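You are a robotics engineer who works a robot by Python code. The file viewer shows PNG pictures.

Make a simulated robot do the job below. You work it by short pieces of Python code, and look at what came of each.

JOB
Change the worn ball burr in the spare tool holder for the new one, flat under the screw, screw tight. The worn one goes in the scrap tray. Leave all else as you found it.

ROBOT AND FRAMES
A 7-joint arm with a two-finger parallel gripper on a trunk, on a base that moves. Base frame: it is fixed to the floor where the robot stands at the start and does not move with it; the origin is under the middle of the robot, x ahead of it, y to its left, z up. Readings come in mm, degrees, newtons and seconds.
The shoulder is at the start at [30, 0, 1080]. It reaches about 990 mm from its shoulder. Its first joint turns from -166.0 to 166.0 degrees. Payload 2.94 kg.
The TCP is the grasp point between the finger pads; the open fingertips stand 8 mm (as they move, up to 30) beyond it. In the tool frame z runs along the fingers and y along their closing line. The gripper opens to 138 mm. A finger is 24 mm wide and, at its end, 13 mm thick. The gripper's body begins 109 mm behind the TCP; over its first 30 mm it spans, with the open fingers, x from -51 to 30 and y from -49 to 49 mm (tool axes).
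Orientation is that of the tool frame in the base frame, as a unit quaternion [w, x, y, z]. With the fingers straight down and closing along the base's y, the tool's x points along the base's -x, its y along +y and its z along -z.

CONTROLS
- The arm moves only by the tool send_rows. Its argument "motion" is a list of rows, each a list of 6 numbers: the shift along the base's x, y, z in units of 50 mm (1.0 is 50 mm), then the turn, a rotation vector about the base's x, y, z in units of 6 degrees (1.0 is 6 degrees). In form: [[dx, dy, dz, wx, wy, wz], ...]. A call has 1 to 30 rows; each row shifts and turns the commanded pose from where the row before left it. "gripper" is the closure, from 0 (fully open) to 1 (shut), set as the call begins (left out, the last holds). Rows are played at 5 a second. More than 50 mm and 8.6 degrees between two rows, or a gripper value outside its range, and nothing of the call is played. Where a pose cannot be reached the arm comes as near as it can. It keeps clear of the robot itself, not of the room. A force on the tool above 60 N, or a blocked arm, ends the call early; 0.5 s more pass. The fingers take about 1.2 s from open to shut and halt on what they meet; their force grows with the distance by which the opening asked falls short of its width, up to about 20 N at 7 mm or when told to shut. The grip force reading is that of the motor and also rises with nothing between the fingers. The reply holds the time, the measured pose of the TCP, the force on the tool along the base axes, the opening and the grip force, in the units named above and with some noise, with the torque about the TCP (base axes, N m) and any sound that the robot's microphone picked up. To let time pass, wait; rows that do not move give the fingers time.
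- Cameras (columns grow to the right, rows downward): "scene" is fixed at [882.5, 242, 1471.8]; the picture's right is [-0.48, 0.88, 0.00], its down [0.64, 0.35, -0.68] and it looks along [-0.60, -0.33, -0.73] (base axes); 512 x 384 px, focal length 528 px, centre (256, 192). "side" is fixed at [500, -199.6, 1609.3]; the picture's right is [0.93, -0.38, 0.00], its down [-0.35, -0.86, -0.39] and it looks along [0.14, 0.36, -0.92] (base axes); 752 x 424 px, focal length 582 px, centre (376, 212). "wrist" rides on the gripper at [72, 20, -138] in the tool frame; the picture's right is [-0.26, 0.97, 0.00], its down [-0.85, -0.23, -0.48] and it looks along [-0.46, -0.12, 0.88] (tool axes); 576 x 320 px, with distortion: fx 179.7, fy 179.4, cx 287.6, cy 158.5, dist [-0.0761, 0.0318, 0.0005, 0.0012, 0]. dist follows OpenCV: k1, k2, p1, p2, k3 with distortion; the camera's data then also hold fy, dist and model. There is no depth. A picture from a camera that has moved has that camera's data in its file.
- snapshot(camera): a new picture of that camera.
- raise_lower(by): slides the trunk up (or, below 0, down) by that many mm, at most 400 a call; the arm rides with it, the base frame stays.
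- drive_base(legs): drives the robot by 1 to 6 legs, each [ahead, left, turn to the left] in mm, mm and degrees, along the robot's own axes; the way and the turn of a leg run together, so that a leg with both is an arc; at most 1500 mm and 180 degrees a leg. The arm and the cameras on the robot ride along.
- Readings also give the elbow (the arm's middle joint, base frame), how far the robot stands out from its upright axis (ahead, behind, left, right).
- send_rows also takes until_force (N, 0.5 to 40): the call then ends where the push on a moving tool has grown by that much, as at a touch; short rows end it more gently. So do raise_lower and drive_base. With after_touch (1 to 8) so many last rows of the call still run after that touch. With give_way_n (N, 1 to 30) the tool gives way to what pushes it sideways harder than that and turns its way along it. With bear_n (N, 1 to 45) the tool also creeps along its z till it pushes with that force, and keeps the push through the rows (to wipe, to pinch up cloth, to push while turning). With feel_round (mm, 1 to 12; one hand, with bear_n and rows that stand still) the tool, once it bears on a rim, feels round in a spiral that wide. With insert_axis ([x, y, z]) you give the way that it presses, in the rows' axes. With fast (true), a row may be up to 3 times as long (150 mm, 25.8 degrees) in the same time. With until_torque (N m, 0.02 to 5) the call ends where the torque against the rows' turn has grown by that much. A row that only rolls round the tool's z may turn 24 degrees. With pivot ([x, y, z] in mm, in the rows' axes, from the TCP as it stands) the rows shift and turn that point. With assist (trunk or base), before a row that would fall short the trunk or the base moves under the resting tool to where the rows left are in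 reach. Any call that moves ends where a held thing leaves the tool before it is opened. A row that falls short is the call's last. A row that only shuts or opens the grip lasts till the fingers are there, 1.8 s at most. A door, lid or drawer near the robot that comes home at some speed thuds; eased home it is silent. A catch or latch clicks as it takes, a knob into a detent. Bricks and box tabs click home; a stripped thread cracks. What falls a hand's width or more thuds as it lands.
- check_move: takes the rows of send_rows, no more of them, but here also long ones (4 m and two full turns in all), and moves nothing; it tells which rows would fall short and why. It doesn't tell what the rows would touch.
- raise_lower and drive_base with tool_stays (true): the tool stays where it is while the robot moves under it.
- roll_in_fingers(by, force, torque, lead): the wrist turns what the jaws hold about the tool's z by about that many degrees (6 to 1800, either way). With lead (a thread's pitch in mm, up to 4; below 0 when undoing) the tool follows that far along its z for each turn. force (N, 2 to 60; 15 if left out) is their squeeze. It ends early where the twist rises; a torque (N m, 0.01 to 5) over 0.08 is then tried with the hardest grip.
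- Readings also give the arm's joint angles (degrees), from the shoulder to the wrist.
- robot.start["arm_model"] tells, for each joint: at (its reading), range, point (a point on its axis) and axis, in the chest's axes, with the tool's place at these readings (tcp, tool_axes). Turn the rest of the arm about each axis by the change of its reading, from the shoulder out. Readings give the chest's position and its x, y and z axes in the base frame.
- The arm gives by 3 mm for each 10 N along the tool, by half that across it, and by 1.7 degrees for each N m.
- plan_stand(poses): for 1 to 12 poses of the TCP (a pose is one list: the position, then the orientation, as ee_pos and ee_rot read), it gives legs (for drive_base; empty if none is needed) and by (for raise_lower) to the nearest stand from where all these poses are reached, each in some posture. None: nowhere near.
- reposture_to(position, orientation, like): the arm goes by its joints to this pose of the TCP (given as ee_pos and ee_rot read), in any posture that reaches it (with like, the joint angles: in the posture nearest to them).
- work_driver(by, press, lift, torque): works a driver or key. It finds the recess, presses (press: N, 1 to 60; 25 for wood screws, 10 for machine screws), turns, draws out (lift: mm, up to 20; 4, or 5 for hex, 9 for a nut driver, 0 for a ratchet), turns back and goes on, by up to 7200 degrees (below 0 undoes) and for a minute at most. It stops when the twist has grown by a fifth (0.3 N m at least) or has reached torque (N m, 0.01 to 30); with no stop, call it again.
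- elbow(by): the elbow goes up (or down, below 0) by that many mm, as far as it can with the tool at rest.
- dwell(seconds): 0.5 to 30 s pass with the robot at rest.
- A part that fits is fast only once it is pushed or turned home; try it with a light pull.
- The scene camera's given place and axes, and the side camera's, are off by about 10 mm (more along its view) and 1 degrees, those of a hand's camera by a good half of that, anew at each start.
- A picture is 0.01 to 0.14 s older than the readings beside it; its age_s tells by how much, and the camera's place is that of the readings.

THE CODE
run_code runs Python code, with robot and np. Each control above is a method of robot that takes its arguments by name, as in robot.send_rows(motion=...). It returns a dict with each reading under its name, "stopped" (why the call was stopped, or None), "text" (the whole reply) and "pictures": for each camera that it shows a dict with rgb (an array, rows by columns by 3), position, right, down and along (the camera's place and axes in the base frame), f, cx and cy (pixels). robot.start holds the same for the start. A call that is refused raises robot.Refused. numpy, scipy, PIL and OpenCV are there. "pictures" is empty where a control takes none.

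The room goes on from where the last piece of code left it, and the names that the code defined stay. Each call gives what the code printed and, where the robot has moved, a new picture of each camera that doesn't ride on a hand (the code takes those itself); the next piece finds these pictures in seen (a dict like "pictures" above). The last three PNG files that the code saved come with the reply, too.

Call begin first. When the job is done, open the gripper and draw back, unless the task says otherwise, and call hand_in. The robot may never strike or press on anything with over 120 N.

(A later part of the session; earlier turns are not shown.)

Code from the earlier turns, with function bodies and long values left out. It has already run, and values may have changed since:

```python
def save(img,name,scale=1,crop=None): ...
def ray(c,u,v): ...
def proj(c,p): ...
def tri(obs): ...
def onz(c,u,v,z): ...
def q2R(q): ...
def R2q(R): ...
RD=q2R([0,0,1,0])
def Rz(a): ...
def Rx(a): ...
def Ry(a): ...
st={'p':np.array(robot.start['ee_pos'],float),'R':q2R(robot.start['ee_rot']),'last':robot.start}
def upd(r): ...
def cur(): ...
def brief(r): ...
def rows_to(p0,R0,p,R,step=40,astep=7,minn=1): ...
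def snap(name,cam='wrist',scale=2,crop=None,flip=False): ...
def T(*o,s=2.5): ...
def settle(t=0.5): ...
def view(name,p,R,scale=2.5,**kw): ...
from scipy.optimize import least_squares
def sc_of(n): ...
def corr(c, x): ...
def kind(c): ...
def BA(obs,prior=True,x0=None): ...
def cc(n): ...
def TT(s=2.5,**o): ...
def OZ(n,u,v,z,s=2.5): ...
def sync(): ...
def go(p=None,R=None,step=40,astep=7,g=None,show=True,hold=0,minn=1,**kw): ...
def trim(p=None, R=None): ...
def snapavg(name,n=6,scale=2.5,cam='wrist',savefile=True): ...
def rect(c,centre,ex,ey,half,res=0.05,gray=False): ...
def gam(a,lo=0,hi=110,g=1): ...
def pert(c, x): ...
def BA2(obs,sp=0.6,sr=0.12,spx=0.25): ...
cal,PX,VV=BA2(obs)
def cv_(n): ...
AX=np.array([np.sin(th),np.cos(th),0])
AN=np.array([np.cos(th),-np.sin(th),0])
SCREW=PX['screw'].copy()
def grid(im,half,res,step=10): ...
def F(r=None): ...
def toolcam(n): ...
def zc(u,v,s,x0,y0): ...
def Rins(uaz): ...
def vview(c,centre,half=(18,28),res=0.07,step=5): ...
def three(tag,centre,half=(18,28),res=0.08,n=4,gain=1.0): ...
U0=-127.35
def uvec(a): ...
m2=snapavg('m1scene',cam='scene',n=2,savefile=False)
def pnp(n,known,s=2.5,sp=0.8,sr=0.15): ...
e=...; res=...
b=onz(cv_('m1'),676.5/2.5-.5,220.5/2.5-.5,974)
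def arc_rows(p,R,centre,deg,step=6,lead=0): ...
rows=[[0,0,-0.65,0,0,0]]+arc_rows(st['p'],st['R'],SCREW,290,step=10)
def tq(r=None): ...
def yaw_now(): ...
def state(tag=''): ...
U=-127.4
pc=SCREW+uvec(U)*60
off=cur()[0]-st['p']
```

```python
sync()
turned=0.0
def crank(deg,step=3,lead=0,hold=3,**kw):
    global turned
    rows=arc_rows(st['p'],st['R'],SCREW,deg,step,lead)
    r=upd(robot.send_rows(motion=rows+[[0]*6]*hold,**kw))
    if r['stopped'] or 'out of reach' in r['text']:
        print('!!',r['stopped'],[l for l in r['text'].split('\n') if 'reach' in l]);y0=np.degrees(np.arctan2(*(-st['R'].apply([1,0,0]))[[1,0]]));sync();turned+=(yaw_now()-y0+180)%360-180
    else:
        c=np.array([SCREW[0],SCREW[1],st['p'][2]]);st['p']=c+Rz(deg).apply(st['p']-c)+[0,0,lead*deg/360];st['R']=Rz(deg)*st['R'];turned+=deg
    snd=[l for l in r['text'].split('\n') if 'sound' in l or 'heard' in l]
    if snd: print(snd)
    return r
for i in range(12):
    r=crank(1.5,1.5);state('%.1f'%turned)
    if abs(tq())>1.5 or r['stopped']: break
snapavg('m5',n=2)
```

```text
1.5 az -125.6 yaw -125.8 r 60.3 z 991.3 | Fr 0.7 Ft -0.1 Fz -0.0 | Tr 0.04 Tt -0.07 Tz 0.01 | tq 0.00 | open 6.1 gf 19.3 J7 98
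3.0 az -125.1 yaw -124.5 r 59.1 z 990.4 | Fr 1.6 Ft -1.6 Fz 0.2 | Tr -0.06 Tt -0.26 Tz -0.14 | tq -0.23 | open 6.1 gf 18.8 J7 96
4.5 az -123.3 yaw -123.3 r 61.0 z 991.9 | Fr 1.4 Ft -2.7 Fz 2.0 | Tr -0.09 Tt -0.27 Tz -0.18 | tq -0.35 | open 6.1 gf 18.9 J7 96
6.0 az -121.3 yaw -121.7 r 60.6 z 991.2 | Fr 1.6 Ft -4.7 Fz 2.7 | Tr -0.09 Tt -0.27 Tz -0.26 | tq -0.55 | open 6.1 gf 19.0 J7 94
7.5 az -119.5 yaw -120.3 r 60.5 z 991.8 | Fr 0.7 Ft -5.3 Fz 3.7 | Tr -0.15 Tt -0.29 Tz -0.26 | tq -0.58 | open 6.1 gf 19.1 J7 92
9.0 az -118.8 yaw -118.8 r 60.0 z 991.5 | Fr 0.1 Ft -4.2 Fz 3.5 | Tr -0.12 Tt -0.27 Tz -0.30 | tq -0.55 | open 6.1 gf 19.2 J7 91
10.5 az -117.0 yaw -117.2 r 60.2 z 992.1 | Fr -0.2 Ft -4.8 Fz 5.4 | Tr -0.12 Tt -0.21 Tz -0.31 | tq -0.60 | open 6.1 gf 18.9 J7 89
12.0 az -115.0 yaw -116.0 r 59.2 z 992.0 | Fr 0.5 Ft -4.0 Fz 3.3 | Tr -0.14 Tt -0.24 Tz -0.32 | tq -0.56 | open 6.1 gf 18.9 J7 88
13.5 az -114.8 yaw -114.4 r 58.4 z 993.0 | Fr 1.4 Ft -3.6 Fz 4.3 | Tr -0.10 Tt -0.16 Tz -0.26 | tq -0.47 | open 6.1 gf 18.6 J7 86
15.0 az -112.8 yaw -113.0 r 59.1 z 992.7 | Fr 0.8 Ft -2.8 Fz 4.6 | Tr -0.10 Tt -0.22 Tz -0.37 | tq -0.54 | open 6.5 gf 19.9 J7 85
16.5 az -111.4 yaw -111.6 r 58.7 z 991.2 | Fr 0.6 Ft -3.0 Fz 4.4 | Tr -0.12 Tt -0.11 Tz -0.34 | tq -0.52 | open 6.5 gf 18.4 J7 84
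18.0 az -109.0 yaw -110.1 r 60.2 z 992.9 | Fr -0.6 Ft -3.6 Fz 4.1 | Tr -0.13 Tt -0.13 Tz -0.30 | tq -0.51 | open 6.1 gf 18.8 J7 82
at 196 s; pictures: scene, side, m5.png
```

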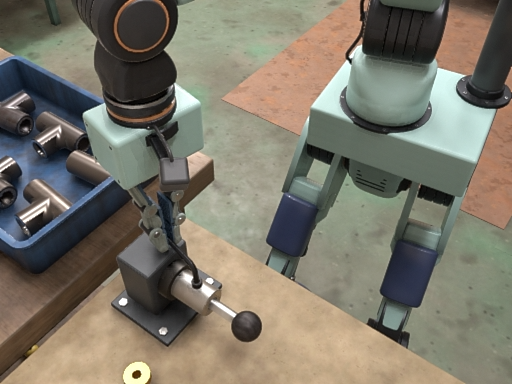

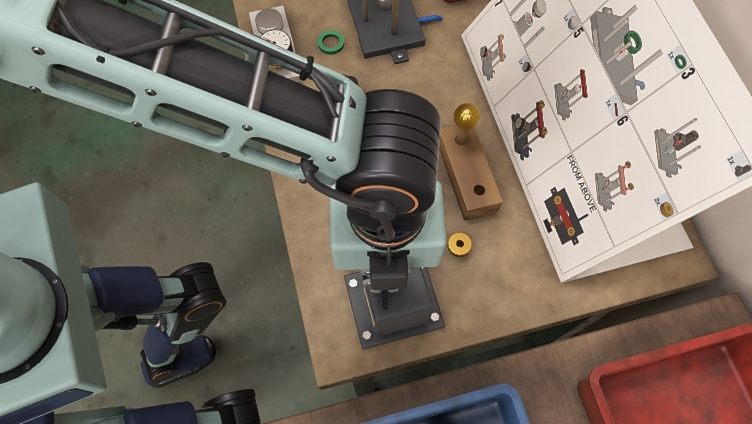

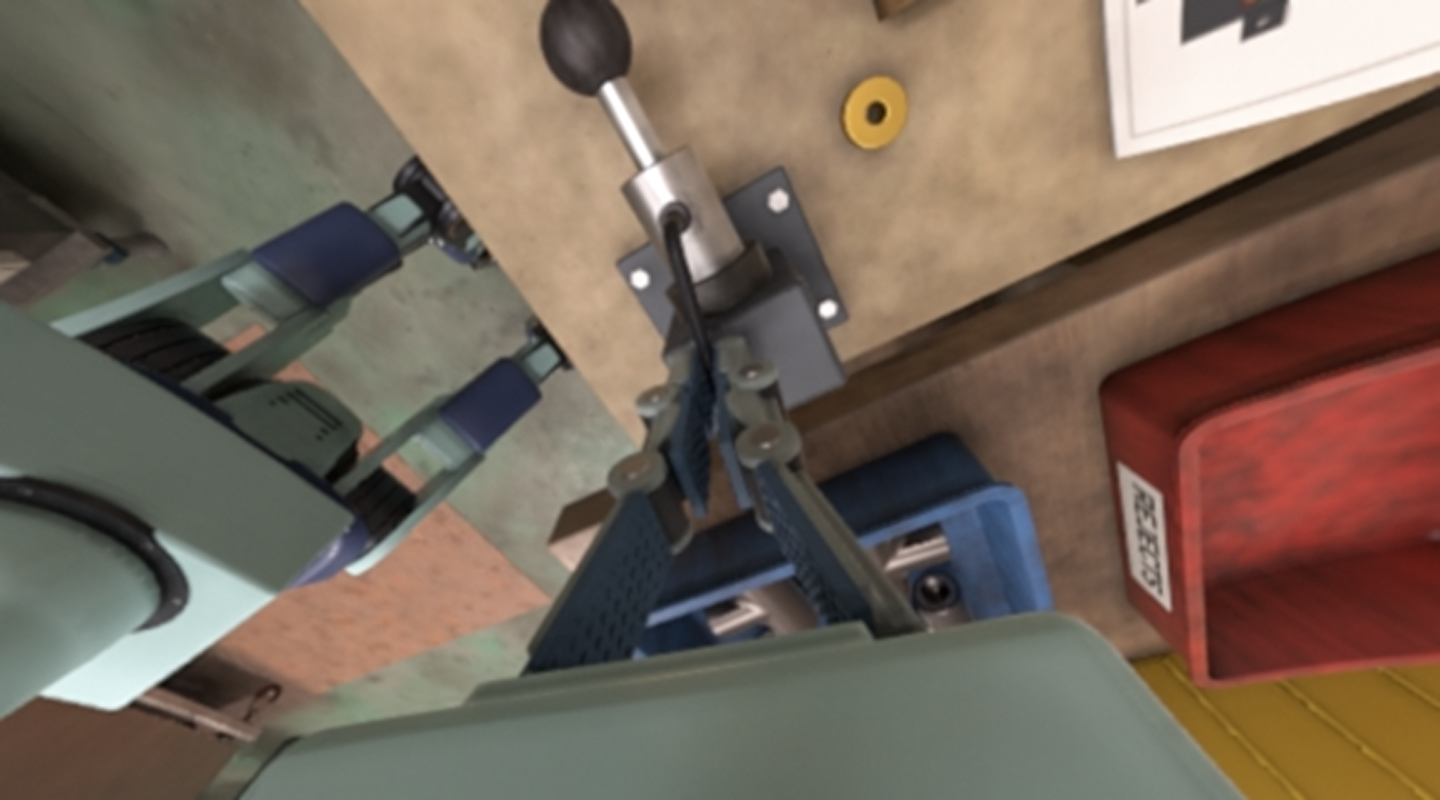

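```python
log=[]
for i in range(10):
    r=crank(7,3.5,lead=1.5);state('%.1f'%turned)
    if abs(tq())>1.5 or r['stopped'] or np.linalg.norm(F())>15: break
snapavg('m6',n=2)
```

```text
25.0 az -102.7 yaw -102.8 r 59.7 z 991.7 | Fr 0.3 Ft -2.0 Fz 6.8 | Tr -0.05 Tt -0.00 Tz -0.21 | tq -0.33 | open 6.1 gf 18.8 J7 74
32.0 az -94.6 yaw -95.1 r 60.3 z 991.2 | Fr 0.2 Ft -1.0 Fz 3.8 | Tr -0.04 Tt 0.04 Tz -0.08 | tq -0.14 | open 6.1 gf 19.1 J7 67
39.0 az -88.2 yaw -88.1 r 59.8 z 991.4 | Fr 0.5 Ft -0.7 Fz 4.0 | Tr -0.03 Tt 0.06 Tz -0.05 | tq -0.09 | open 6.1 gf 18.9 J7 60
46.0 az -79.7 yaw -81.2 r 60.5 z 992.8 | Fr 1.8 Ft -2.2 Fz 4.1 | Tr -0.05 Tt 0.04 Tz -0.03 | tq -0.16 | open 6.1 gf 18.9 J7 54
53.0 az -73.1 yaw -74.5 r 60.8 z 991.9 | Fr 0.6 Ft -1.5 Fz 4.2 | Tr -0.05 Tt 0.11 Tz -0.02 | tq -0.11 | open 6.1 gf 18.4 J7 48
60.0 az -66.2 yaw -67.3 r 61.5 z 992.2 | Fr 0.7 Ft -0.6 Fz 2.9 | Tr -0.00 Tt -0.03 Tz 0.01 | tq -0.03 | open 6.1 gf 19.5 J7 42
67.0 az -59.5 yaw -60.3 r 60.2 z 991.5 | Fr 1.9 Ft -1.1 Fz 4.4 | Tr -0.03 Tt 0.07 Tz -0.01 | tq -0.08 | open 6.1 gf 18.7 J7 36
74.0 az -52.9 yaw -53.2 r 60.5 z 992.1 | Fr 1.2 Ft -1.2 Fz 5.0 | Tr 0.01 Tt 0.08 Tz -0.01 | tq -0.08 | open 6.1 gf 19.0 J7 30
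81.0 az -46.4 yaw -46.7 r 60.2 z 991.7 | Fr -0.1 Ft -1.7 Fz 4.2 | Tr -0.05 Tt 0.12 Tz 0.07 | tq -0.03 | open 6.1 gf 19.4 J7 25
88.0 az -39.0 yaw -39.4 r 60.4 z 992.3 | Fr 0.9 Ft -1.2 Fz 4.2 | Tr -0.05 Tt 0.10 Tz -0.02 | tq -0.09 | open 6.1 gf 18.9 J7 19
at 207 s; pictures: scene, side, m6.png
```

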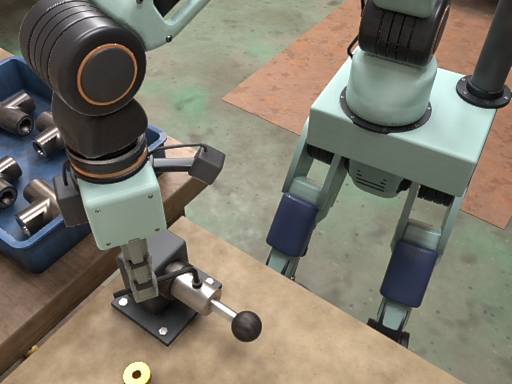

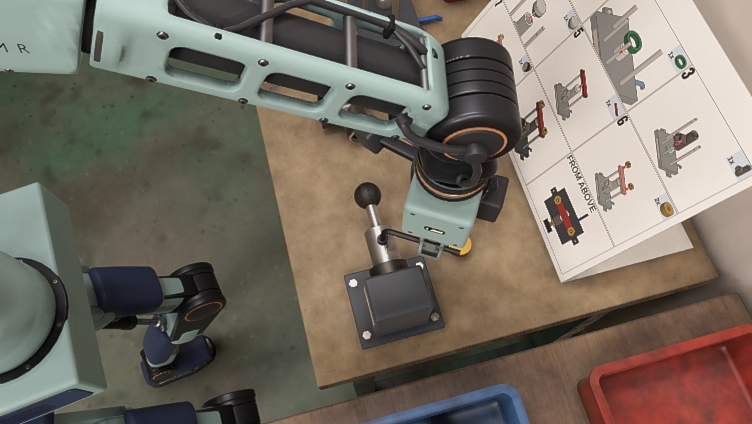

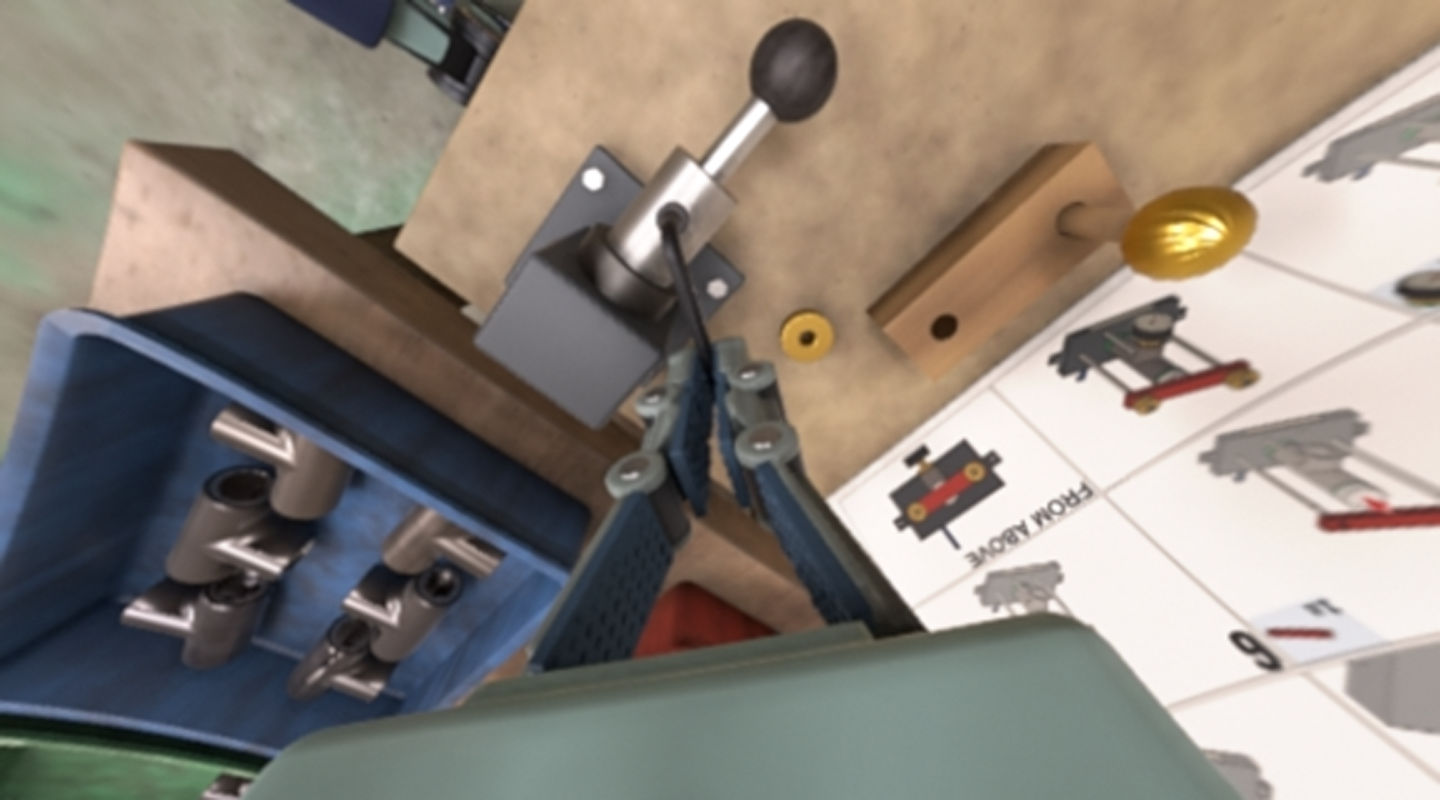

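```python
while st['last']['joint angles'][6]>-140:
    r=crank(20,4,lead=1.5,hold=2);state('%.1f'%turned)
    if abs(tq())>0.8 or r['stopped'] or np.linalg.norm(F())>15: break
snapavg('m7',n=2)
```

```text
108.0 az -19.4 yaw -19.5 r 60.8 z 991.1 | Fr 0.0 Ft -0.5 Fz 3.7 | Tr -0.03 Tt 0.14 Tz -0.02 | tq -0.05 | open 6.1 gf 18.4 J7 3
128.0 az 0.8 yaw 0.5 r 58.8 z 991.3 | Fr -0.1 Ft -1.0 Fz 4.4 | Tr -0.06 Tt 0.17 Tz 0.02 | tq -0.04 | open 6.1 gf 18.5 J7 -13
148.0 az 21.2 yaw 20.5 r 58.9 z 990.6 | Fr -1.6 Ft -1.2 Fz 1.9 | Tr -0.03 Tt 0.08 Tz 0.04 | tq -0.03 | open 6.1 gf 18.7 J7 -29
168.0 az 40.6 yaw 40.2 r 59.8 z 991.5 | Fr -2.2 Ft -1.1 Fz 4.4 | Tr -0.05 Tt 0.20 Tz 0.01 | tq -0.05 | open 6.1 gf 18.6 J7 -45
188.0 az 60.4 yaw 60.8 r 59.5 z 991.0 | Fr -2.5 Ft -0.5 Fz 3.1 | Tr -0.05 Tt 0.17 Tz -0.03 | tq -0.06 | open 6.1 gf 19.6 J7 -63
208.0 az 80.1 yaw 80.5 r 59.0 z 991.1 | Fr -3.3 Ft -0.7 Fz 0.9 | Tr -0.07 Tt 0.12 Tz -0.05 | tq -0.09 | open 6.1 gf 19.1 J7 -80
228.0 az 100.6 yaw 100.6 r 59.2 z 990.9 | Fr -2.5 Ft 1.2 Fz 1.3 | Tr 0.01 Tt 0.15 Tz -0.13 | tq -0.06 | open 6.1 gf 18.6 J7 -100
248.0 az 121.2 yaw 120.7 r 58.7 z 990.1 | Fr -3.7 Ft 0.3 Fz 1.6 | Tr -0.02 Tt 0.19 Tz -0.04 | tq -0.03 | open 6.1 gf 19.1 J7 -122
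268.0 az 140.2 yaw 140.5 r 59.8 z 989.9 | Fr -2.7 Ft 2.1 Fz 2.0 | Tr 0.03 Tt 0.13 Tz -0.24 | tq -0.12 | open 6.1 gf 18.9 J7 -143
at 220 s; pictures: scene, side, m7.png
```

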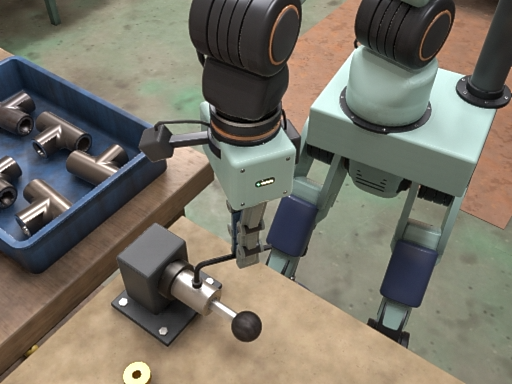

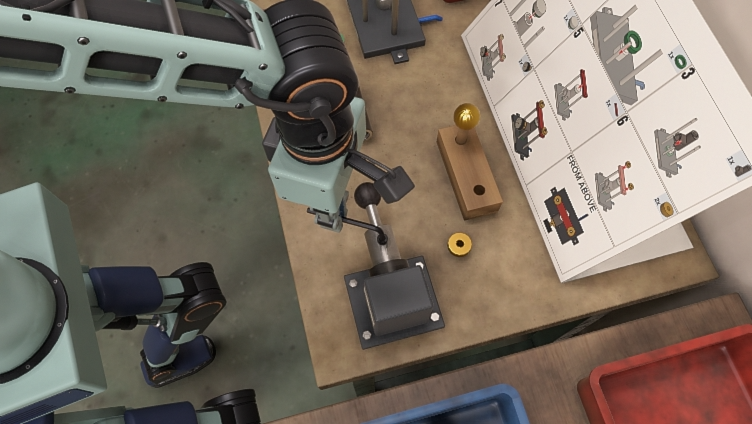

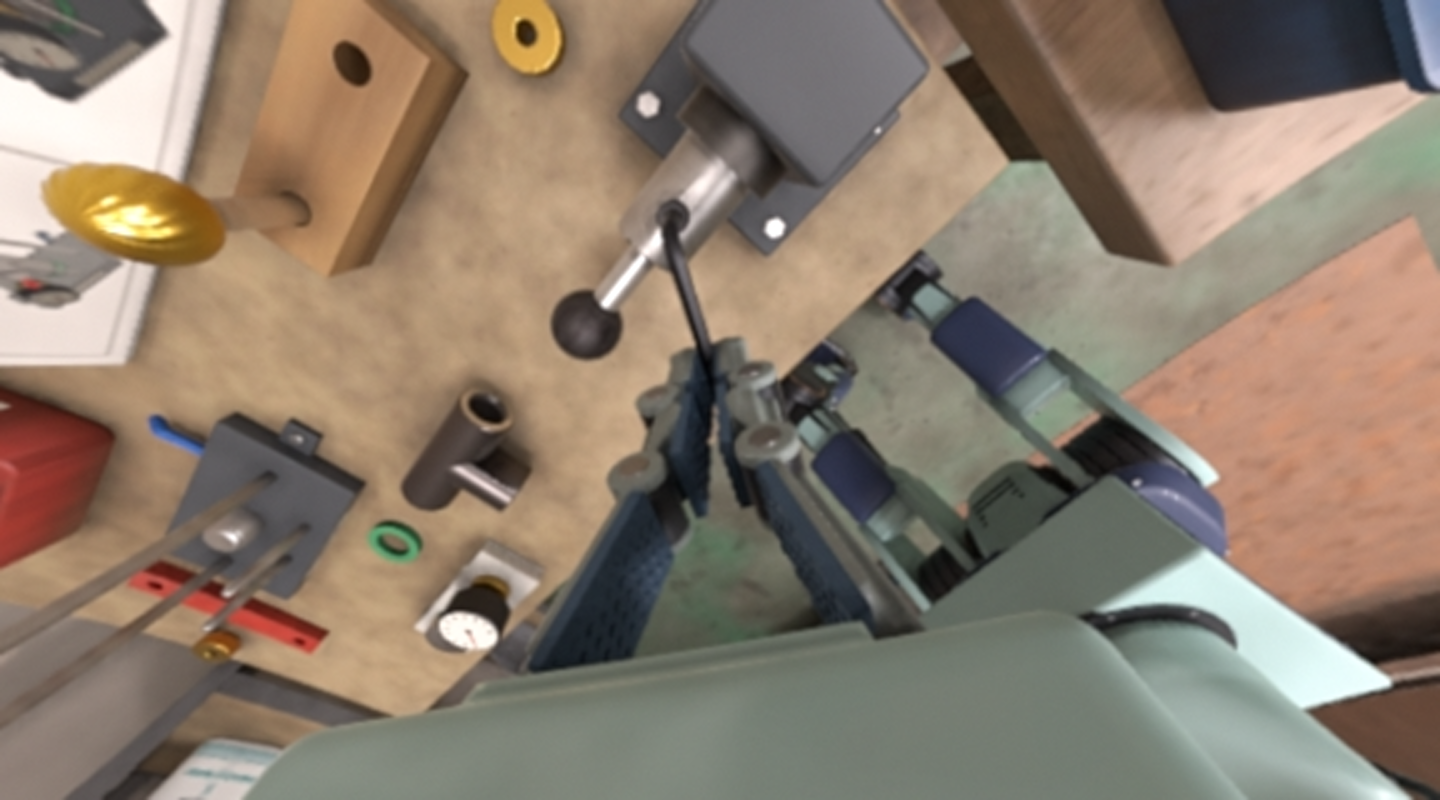

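```python
r=crank(10,4,lead=1.5,hold=2);state('%.1f'%turned)
def keyaz(): 
    d=cur()[0]-SCREW;return float(np.degrees(np.arctan2(d[1],d[0])))
KA=yaw_now()
r=go(g=0.92,hold=3,show=False);state()
r=go(g=0.8,hold=3,show=False);state()
r=go(st['p']+[0,0,35],step=6,until_force=3,show=False)
snapavg('m8',n=2)
for a in [60,120,180]:
    r=go(None,Rz(KA-a)*RD,astep=8,show=False)
state()
snapavg('m9',n=2)
```

```text
278.0 az 151.2 yaw 150.5 r 59.5 z 991.1 | Fr -1.4 Ft 2.1 Fz 3.0 | Tr 0.02 Tt 0.22 Tz -0.18 | tq -0.06 | open 6.1 gf 19.1 J7 -155
 az 151.3 yaw 150.3 r 59.6 z 991.1 | Fr -0.3 Ft -0.0 Fz 0.3 | Tr -0.01 Tt 0.02 Tz 0.01 | tq 0.01 | open 10.9 gf 0.0 J7 -155
 az 151.3 yaw 150.3 r 59.6 z 991.1 | Fr 0.2 Ft -0.0 Fz 0.0 | Tr 0.02 Tt -0.01 Tz 0.01 | tq 0.01 | open 28.3 gf 0.0 J7 -155
 az 150.5 yaw -29.8 r 59.8 z 1025.2 | Fr -1.0 Ft -0.5 Fz -0.4 | Tr 0.02 Tt -0.01 Tz -0.04 | tq -0.07 | open 28.3 gf 0.1 J7 23
at 232 s; pictures: scene, side, m8.png, m9.png
```

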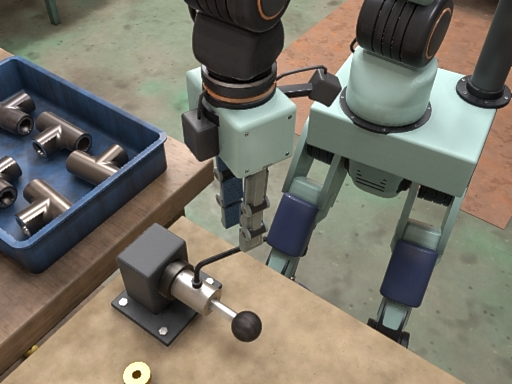

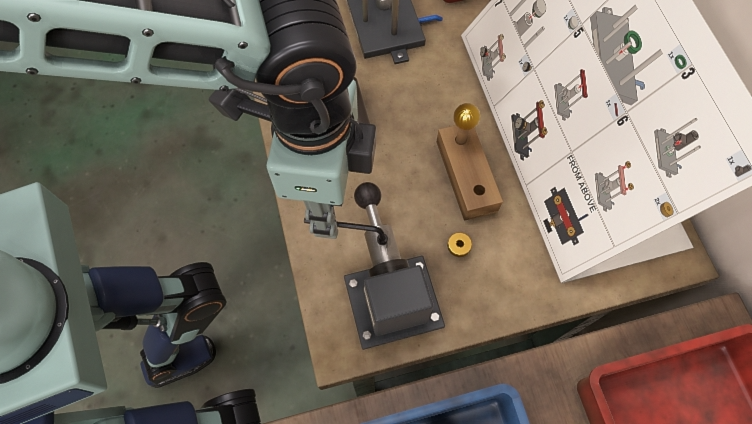

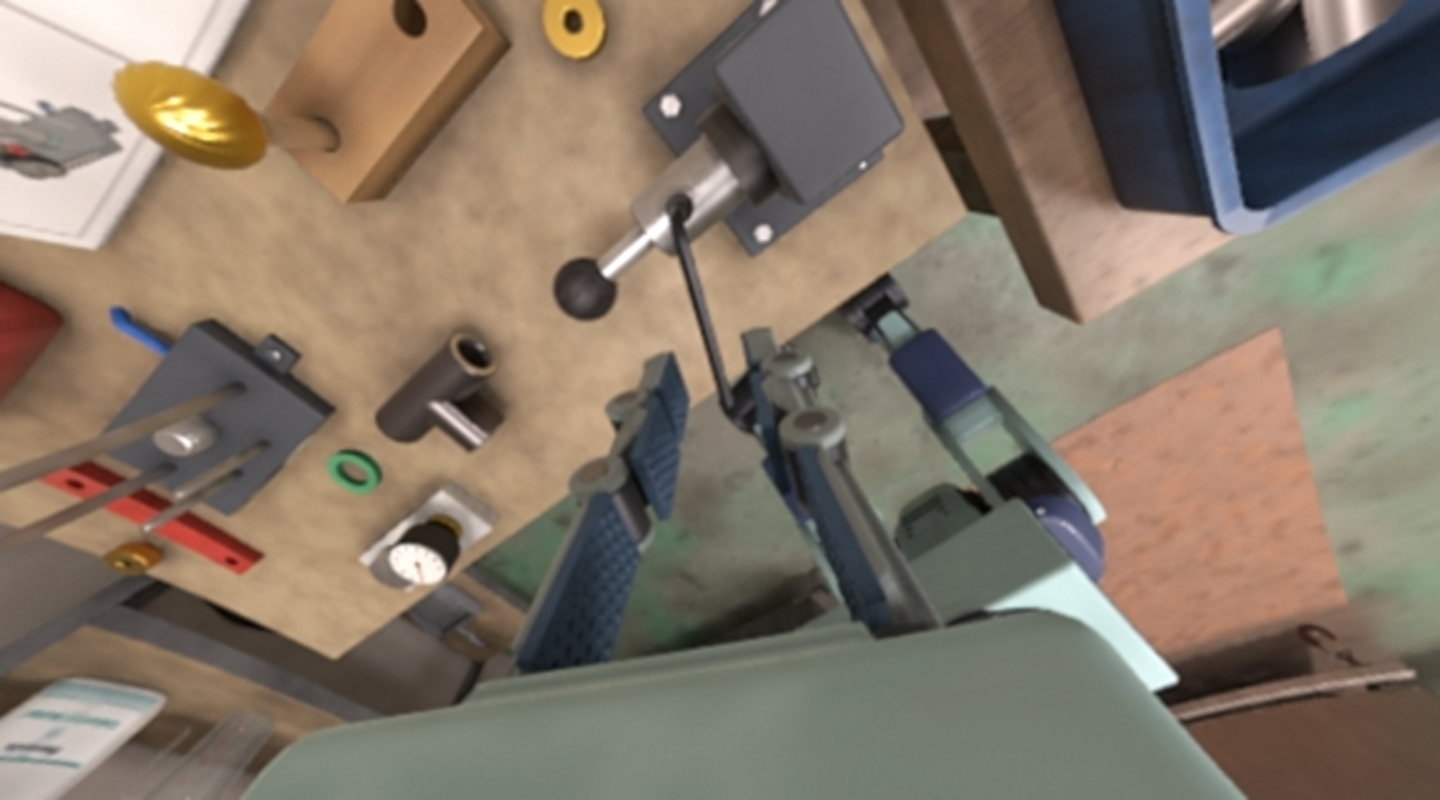

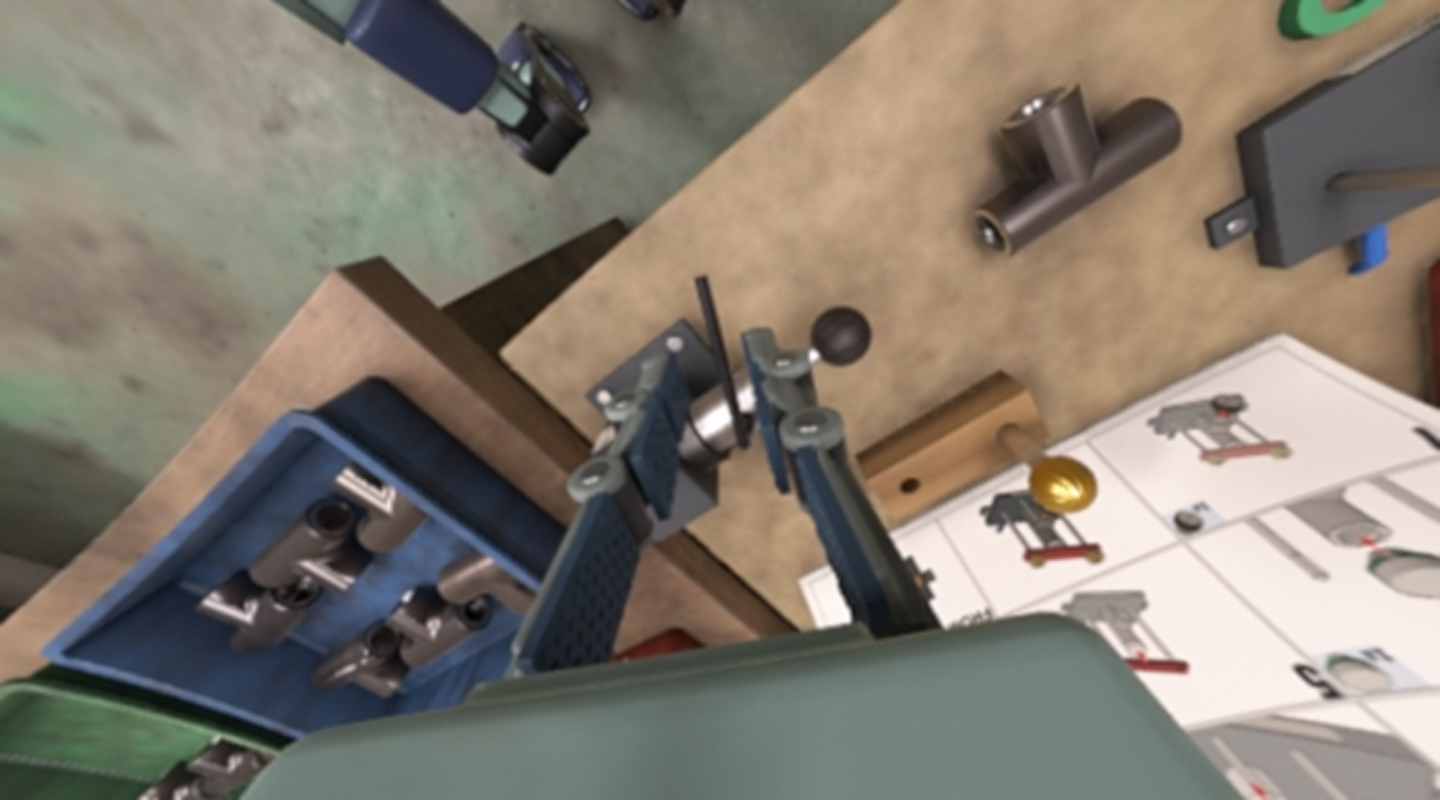

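```python
r=go(st['p']+[0,0,-34],step=5,until_force=3,show=False);state()
r=go(g=0.93,hold=3,show=False);state()
r=go(g=1.0,hold=4,show=False);state()
sync()
while st['last']['joint angles'][6]>-140:
    r=crank(20,4,lead=1.5,hold=2);state('%.1f'%turned)
    if abs(tq())>0.8 or r['stopped'] or np.linalg.norm(F())>15: break
snapavg('m10',n=2)
```

```text
az 149.7 yaw -29.4 r 59.3 z 990.6 | Fr 0.3 Ft 0.6 Fz 0.5 | Tr 0.00 Tt 0.00 Tz 0.00 | tq 0.04 | open 28.3 gf 0.0 J7 23
 az 149.6 yaw -29.4 r 59.2 z 990.7 | Fr 0.0 Ft -0.1 Fz -0.1 | Tr -0.05 Tt -0.03 Tz -0.02 | tq -0.03 | open 10.2 gf 0.0 J7 23
 az 149.6 yaw -29.7 r 59.1 z 990.7 | Fr -0.1 Ft -0.2 Fz -0.1 | Tr 0.01 Tt -0.00 Tz -0.06 | tq -0.07 | open 6.1 gf 17.9 J7 23
298.0 az 170.1 yaw -9.4 r 59.9 z 990.9 | Fr -2.1 Ft 0.3 Fz 0.1 | Tr -0.03 Tt 0.02 Tz -0.02 | tq -0.00 | open 6.1 gf 18.7 J7 -0
318.0 az -169.5 yaw 10.3 r 59.3 z 990.2 | Fr -0.5 Ft 1.1 Fz 1.0 | Tr 0.05 Tt 0.04 Tz -0.13 | tq -0.06 | open 6.1 gf 18.9 J7 -22
338.0 az -150.4 yaw 30.1 r 60.4 z 991.5 | Fr 1.2 Ft 2.5 Fz 2.8 | Tr 0.02 Tt 0.04 Tz -0.28 | tq -0.13 | open 6.1 gf 18.9 J7 -44
358.0 az -129.6 yaw 50.3 r 60.5 z 990.9 | Fr 1.2 Ft 2.3 Fz 2.8 | Tr 0.06 Tt 0.05 Tz -0.22 | tq -0.08 | open 6.1 gf 19.1 J7 -66
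378.0 az -111.7 yaw 70.0 r 60.8 z 991.7 | Fr 2.3 Ft 2.0 Fz 0.9 | Tr 0.02 Tt -0.15 Tz -0.20 | tq -0.08 | open 6.1 gf 19.1 J7 -85
398.0 az -92.1 yaw 90.0 r 60.8 z 992.1 | Fr 3.8 Ft 3.5 Fz 2.5 | Tr 0.04 Tt -0.12 Tz -0.26 | tq -0.05 | open 6.1 gf 19.0 J7 -103
418.0 az -71.1 yaw 110.4 r 61.0 z 991.4 | Fr 6.0 Ft 2.2 Fz 2.8 | Tr 0.02 Tt -0.26 Tz -0.19 | tq -0.06 | open 6.1 gf 18.8 J7 -121
438.0 az -50.8 yaw 130.6 r 61.4 z 992.0 | Fr 7.0 Ft 1.1 Fz 3.3 | Tr -0.05 Tt -0.23 Tz -0.08 | tq -0.01 | open 6.1 gf 18.4 J7 -138
458.0 az -30.9 yaw 150.3 r 60.2 z 992.6 | Fr 6.9 Ft 1.1 Fz 3.5 | Tr -0.01 Tt -0.17 Tz -0.14 | tq -0.07 | open 6.1 gf 19.3 J7 -154
at 251 s; pictures: scene, side, m10.png
```

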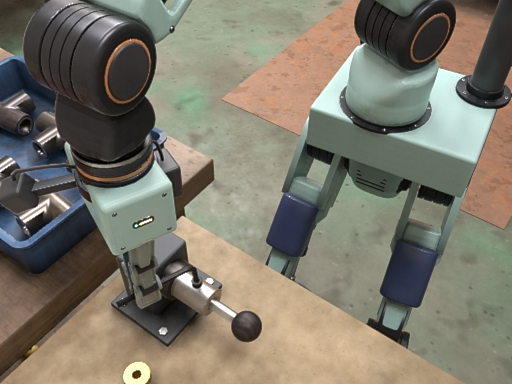

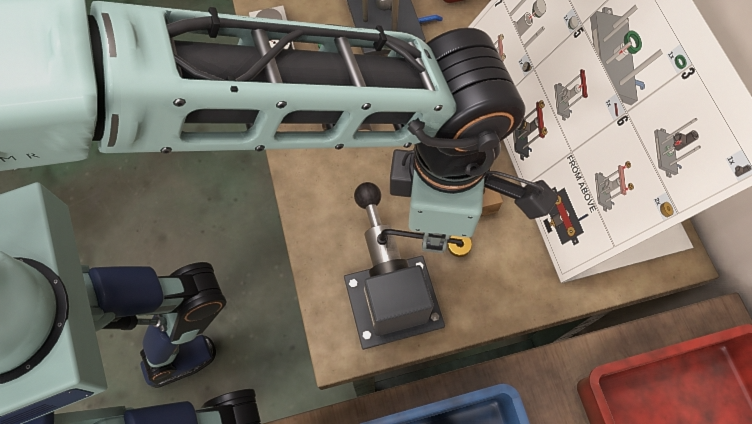

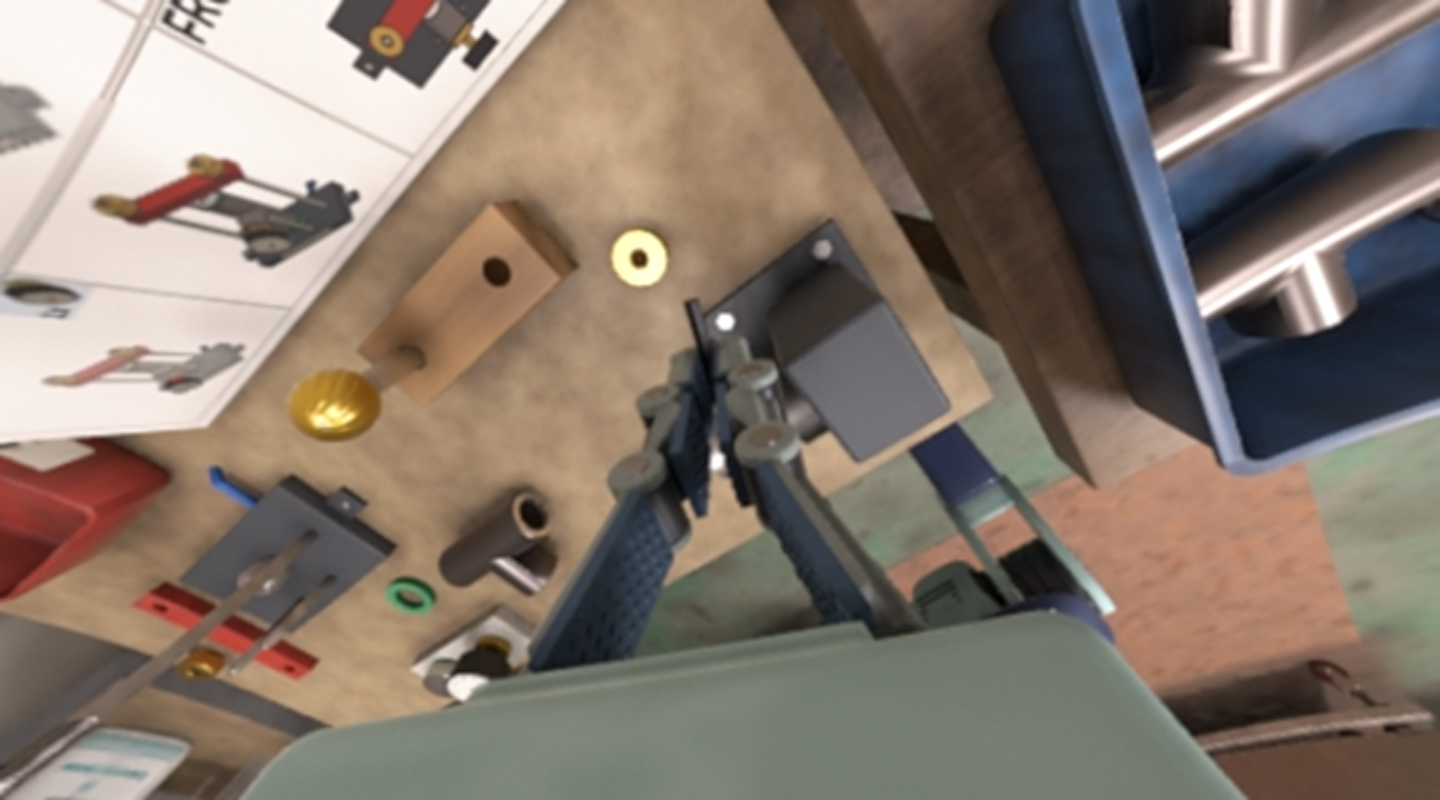

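```python
r=go(g=0.92,hold=3,show=False);state()
r=go(g=0.78,hold=3,show=False)
r=go(st['p']+[0,0,40],step=8,until_force=3,show=False)
sync()
RB=Rz(82.65)*RD
def axp(s,z=919.1,l=0): 
    p=SCREW+AX*s+AN*l;p[2]=z;return p
r=go(axp(40,1030),RB,step=20,show=False)
view('w1',axp(40,965),RB,step=10,until_force=4)
```

```text
az -31.0 yaw 150.3 r 60.3 z 992.7 | Fr 0.3 Ft -0.0 Fz -0.1 | Tr -0.04 Tt 0.00 Tz 0.01 | tq 0.01 | open 10.7 gf 0.1 J7 -154
w1 [600.6, 66.9, 963.6] [0.003, -0.661, 0.75, -0.002] [16.5, 19.2, 13.7, 107.4, -5.4, 53.7, -83.0]
at 262 s; pictures: scene, side, w1.png
```

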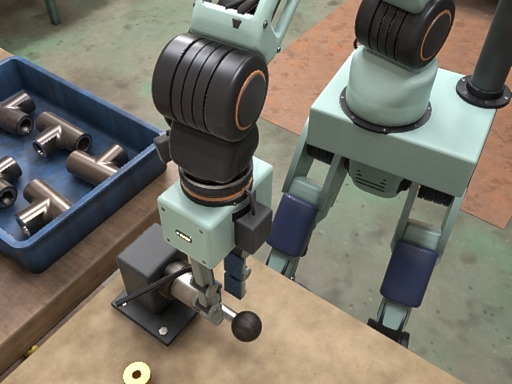

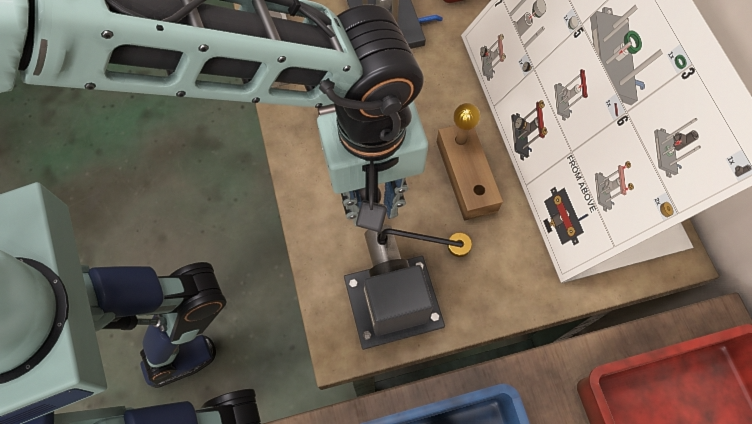

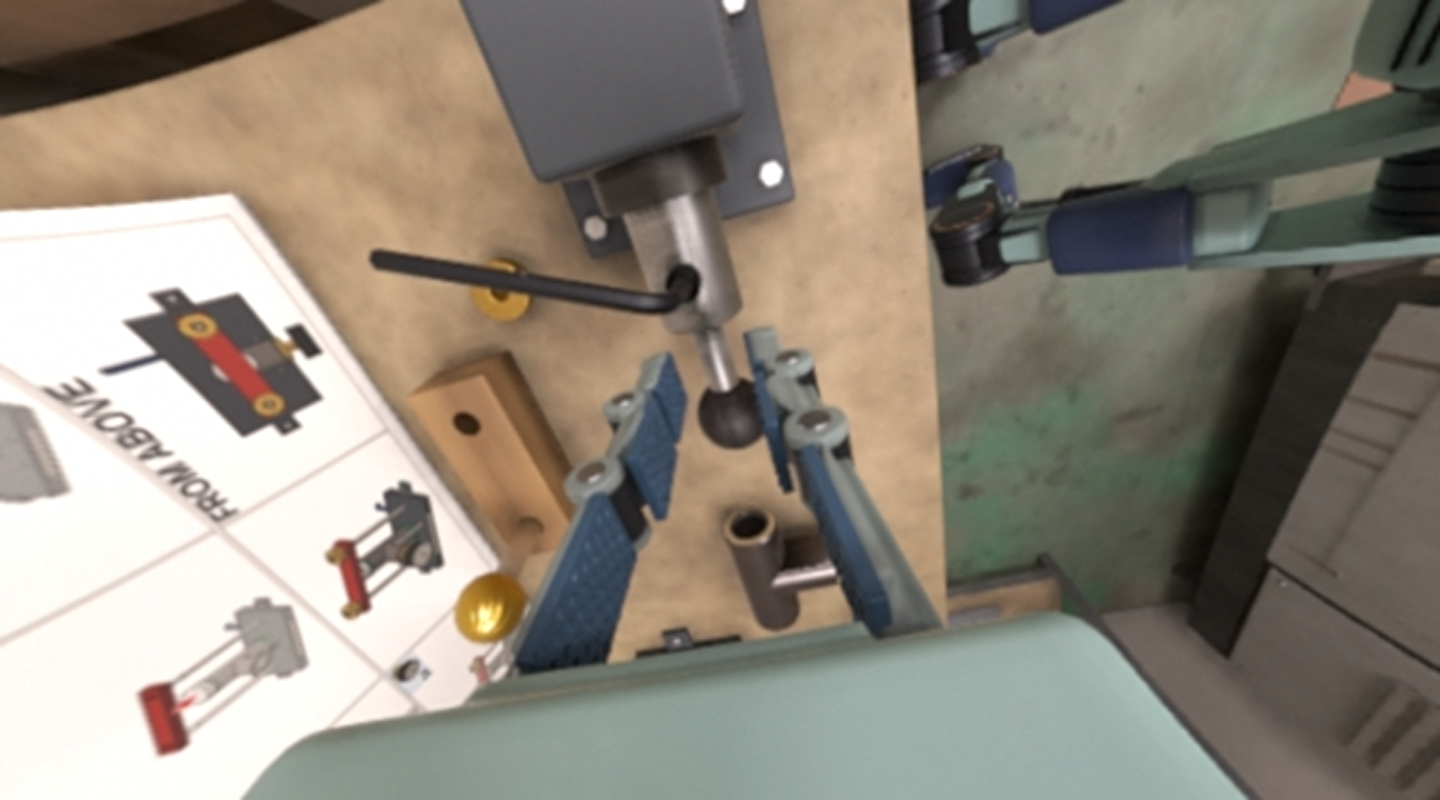

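```python
def hs(tag=''):
    r=st['last'];p=cur()[0];d=p-SCREW;f=F();T=np.array(r['ft_torque'])
    print(tag,'s %.1f l %.1f z %.1f | Fa %.1f Fl %.1f Fz %.1f | Ta %.2f Tl %.2f Tz %.2f | open %.1f gf %.1f'%(d@AX,d@AN,p[2],f@AX,f@AN,f[2],T@AX,T@AN,T[2],r['opening'],r['gripper_force']))
r=go(axp(40.5,938),RB,step=4,until_force=3,show=False);settle();hs()
r=go(g=0.87,hold=3,show=False);hs()
r=go(g=1.0,hold=4,show=False);hs()
snapavg('w2',n=3)
POSE_W=cur()
for i in range(4):
    r=go(st['p']+AX*2,step=1,hold=3,show=False);hs()
    if abs(F()@AX)>8: break
snapavg('w3',n=3)
```

```text
s 40.6 l 0.8 z 936.7 | Fa -0.3 Fl 0.1 Fz 0.3 | Ta -0.03 Tl -0.04 Tz -0.01 | open 29.9 gf 0.0
 s 40.6 l 0.8 z 936.7 | Fa 0.2 Fl 0.1 Fz -0.0 | Ta 0.04 Tl -0.02 Tz 0.05 | open 17.9 gf 0.0
 s 40.6 l 0.8 z 936.6 | Fa -0.2 Fl 0.0 Fz -0.1 | Ta 0.01 Tl -0.03 Tz 0.04 | open 13.7 gf 19.7
 s 40.3 l -0.1 z 936.3 | Fa -3.5 Fl 0.1 Fz -0.2 | Ta -0.01 Tl -0.02 Tz -0.01 | open 13.7 gf 20.1
 s 42.6 l 0.6 z 935.9 | Fa -3.3 Fl -0.3 Fz -0.1 | Ta 0.01 Tl -0.00 Tz 0.01 | open 13.7 gf 19.9
 s 42.6 l 0.6 z 935.9 | Fa -7.3 Fl 0.2 Fz 0.0 | Ta 0.02 Tl -0.00 Tz 0.04 | open 13.7 gf 19.9
 s 42.7 l 0.7 z 935.9 | Fa -10.0 Fl -0.1 Fz 0.2 | Ta 0.03 Tl 0.03 Tz 0.01 | open 13.7 gf 19.9
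at 272 s; pictures: scene, side, w2.png, w3.png
```

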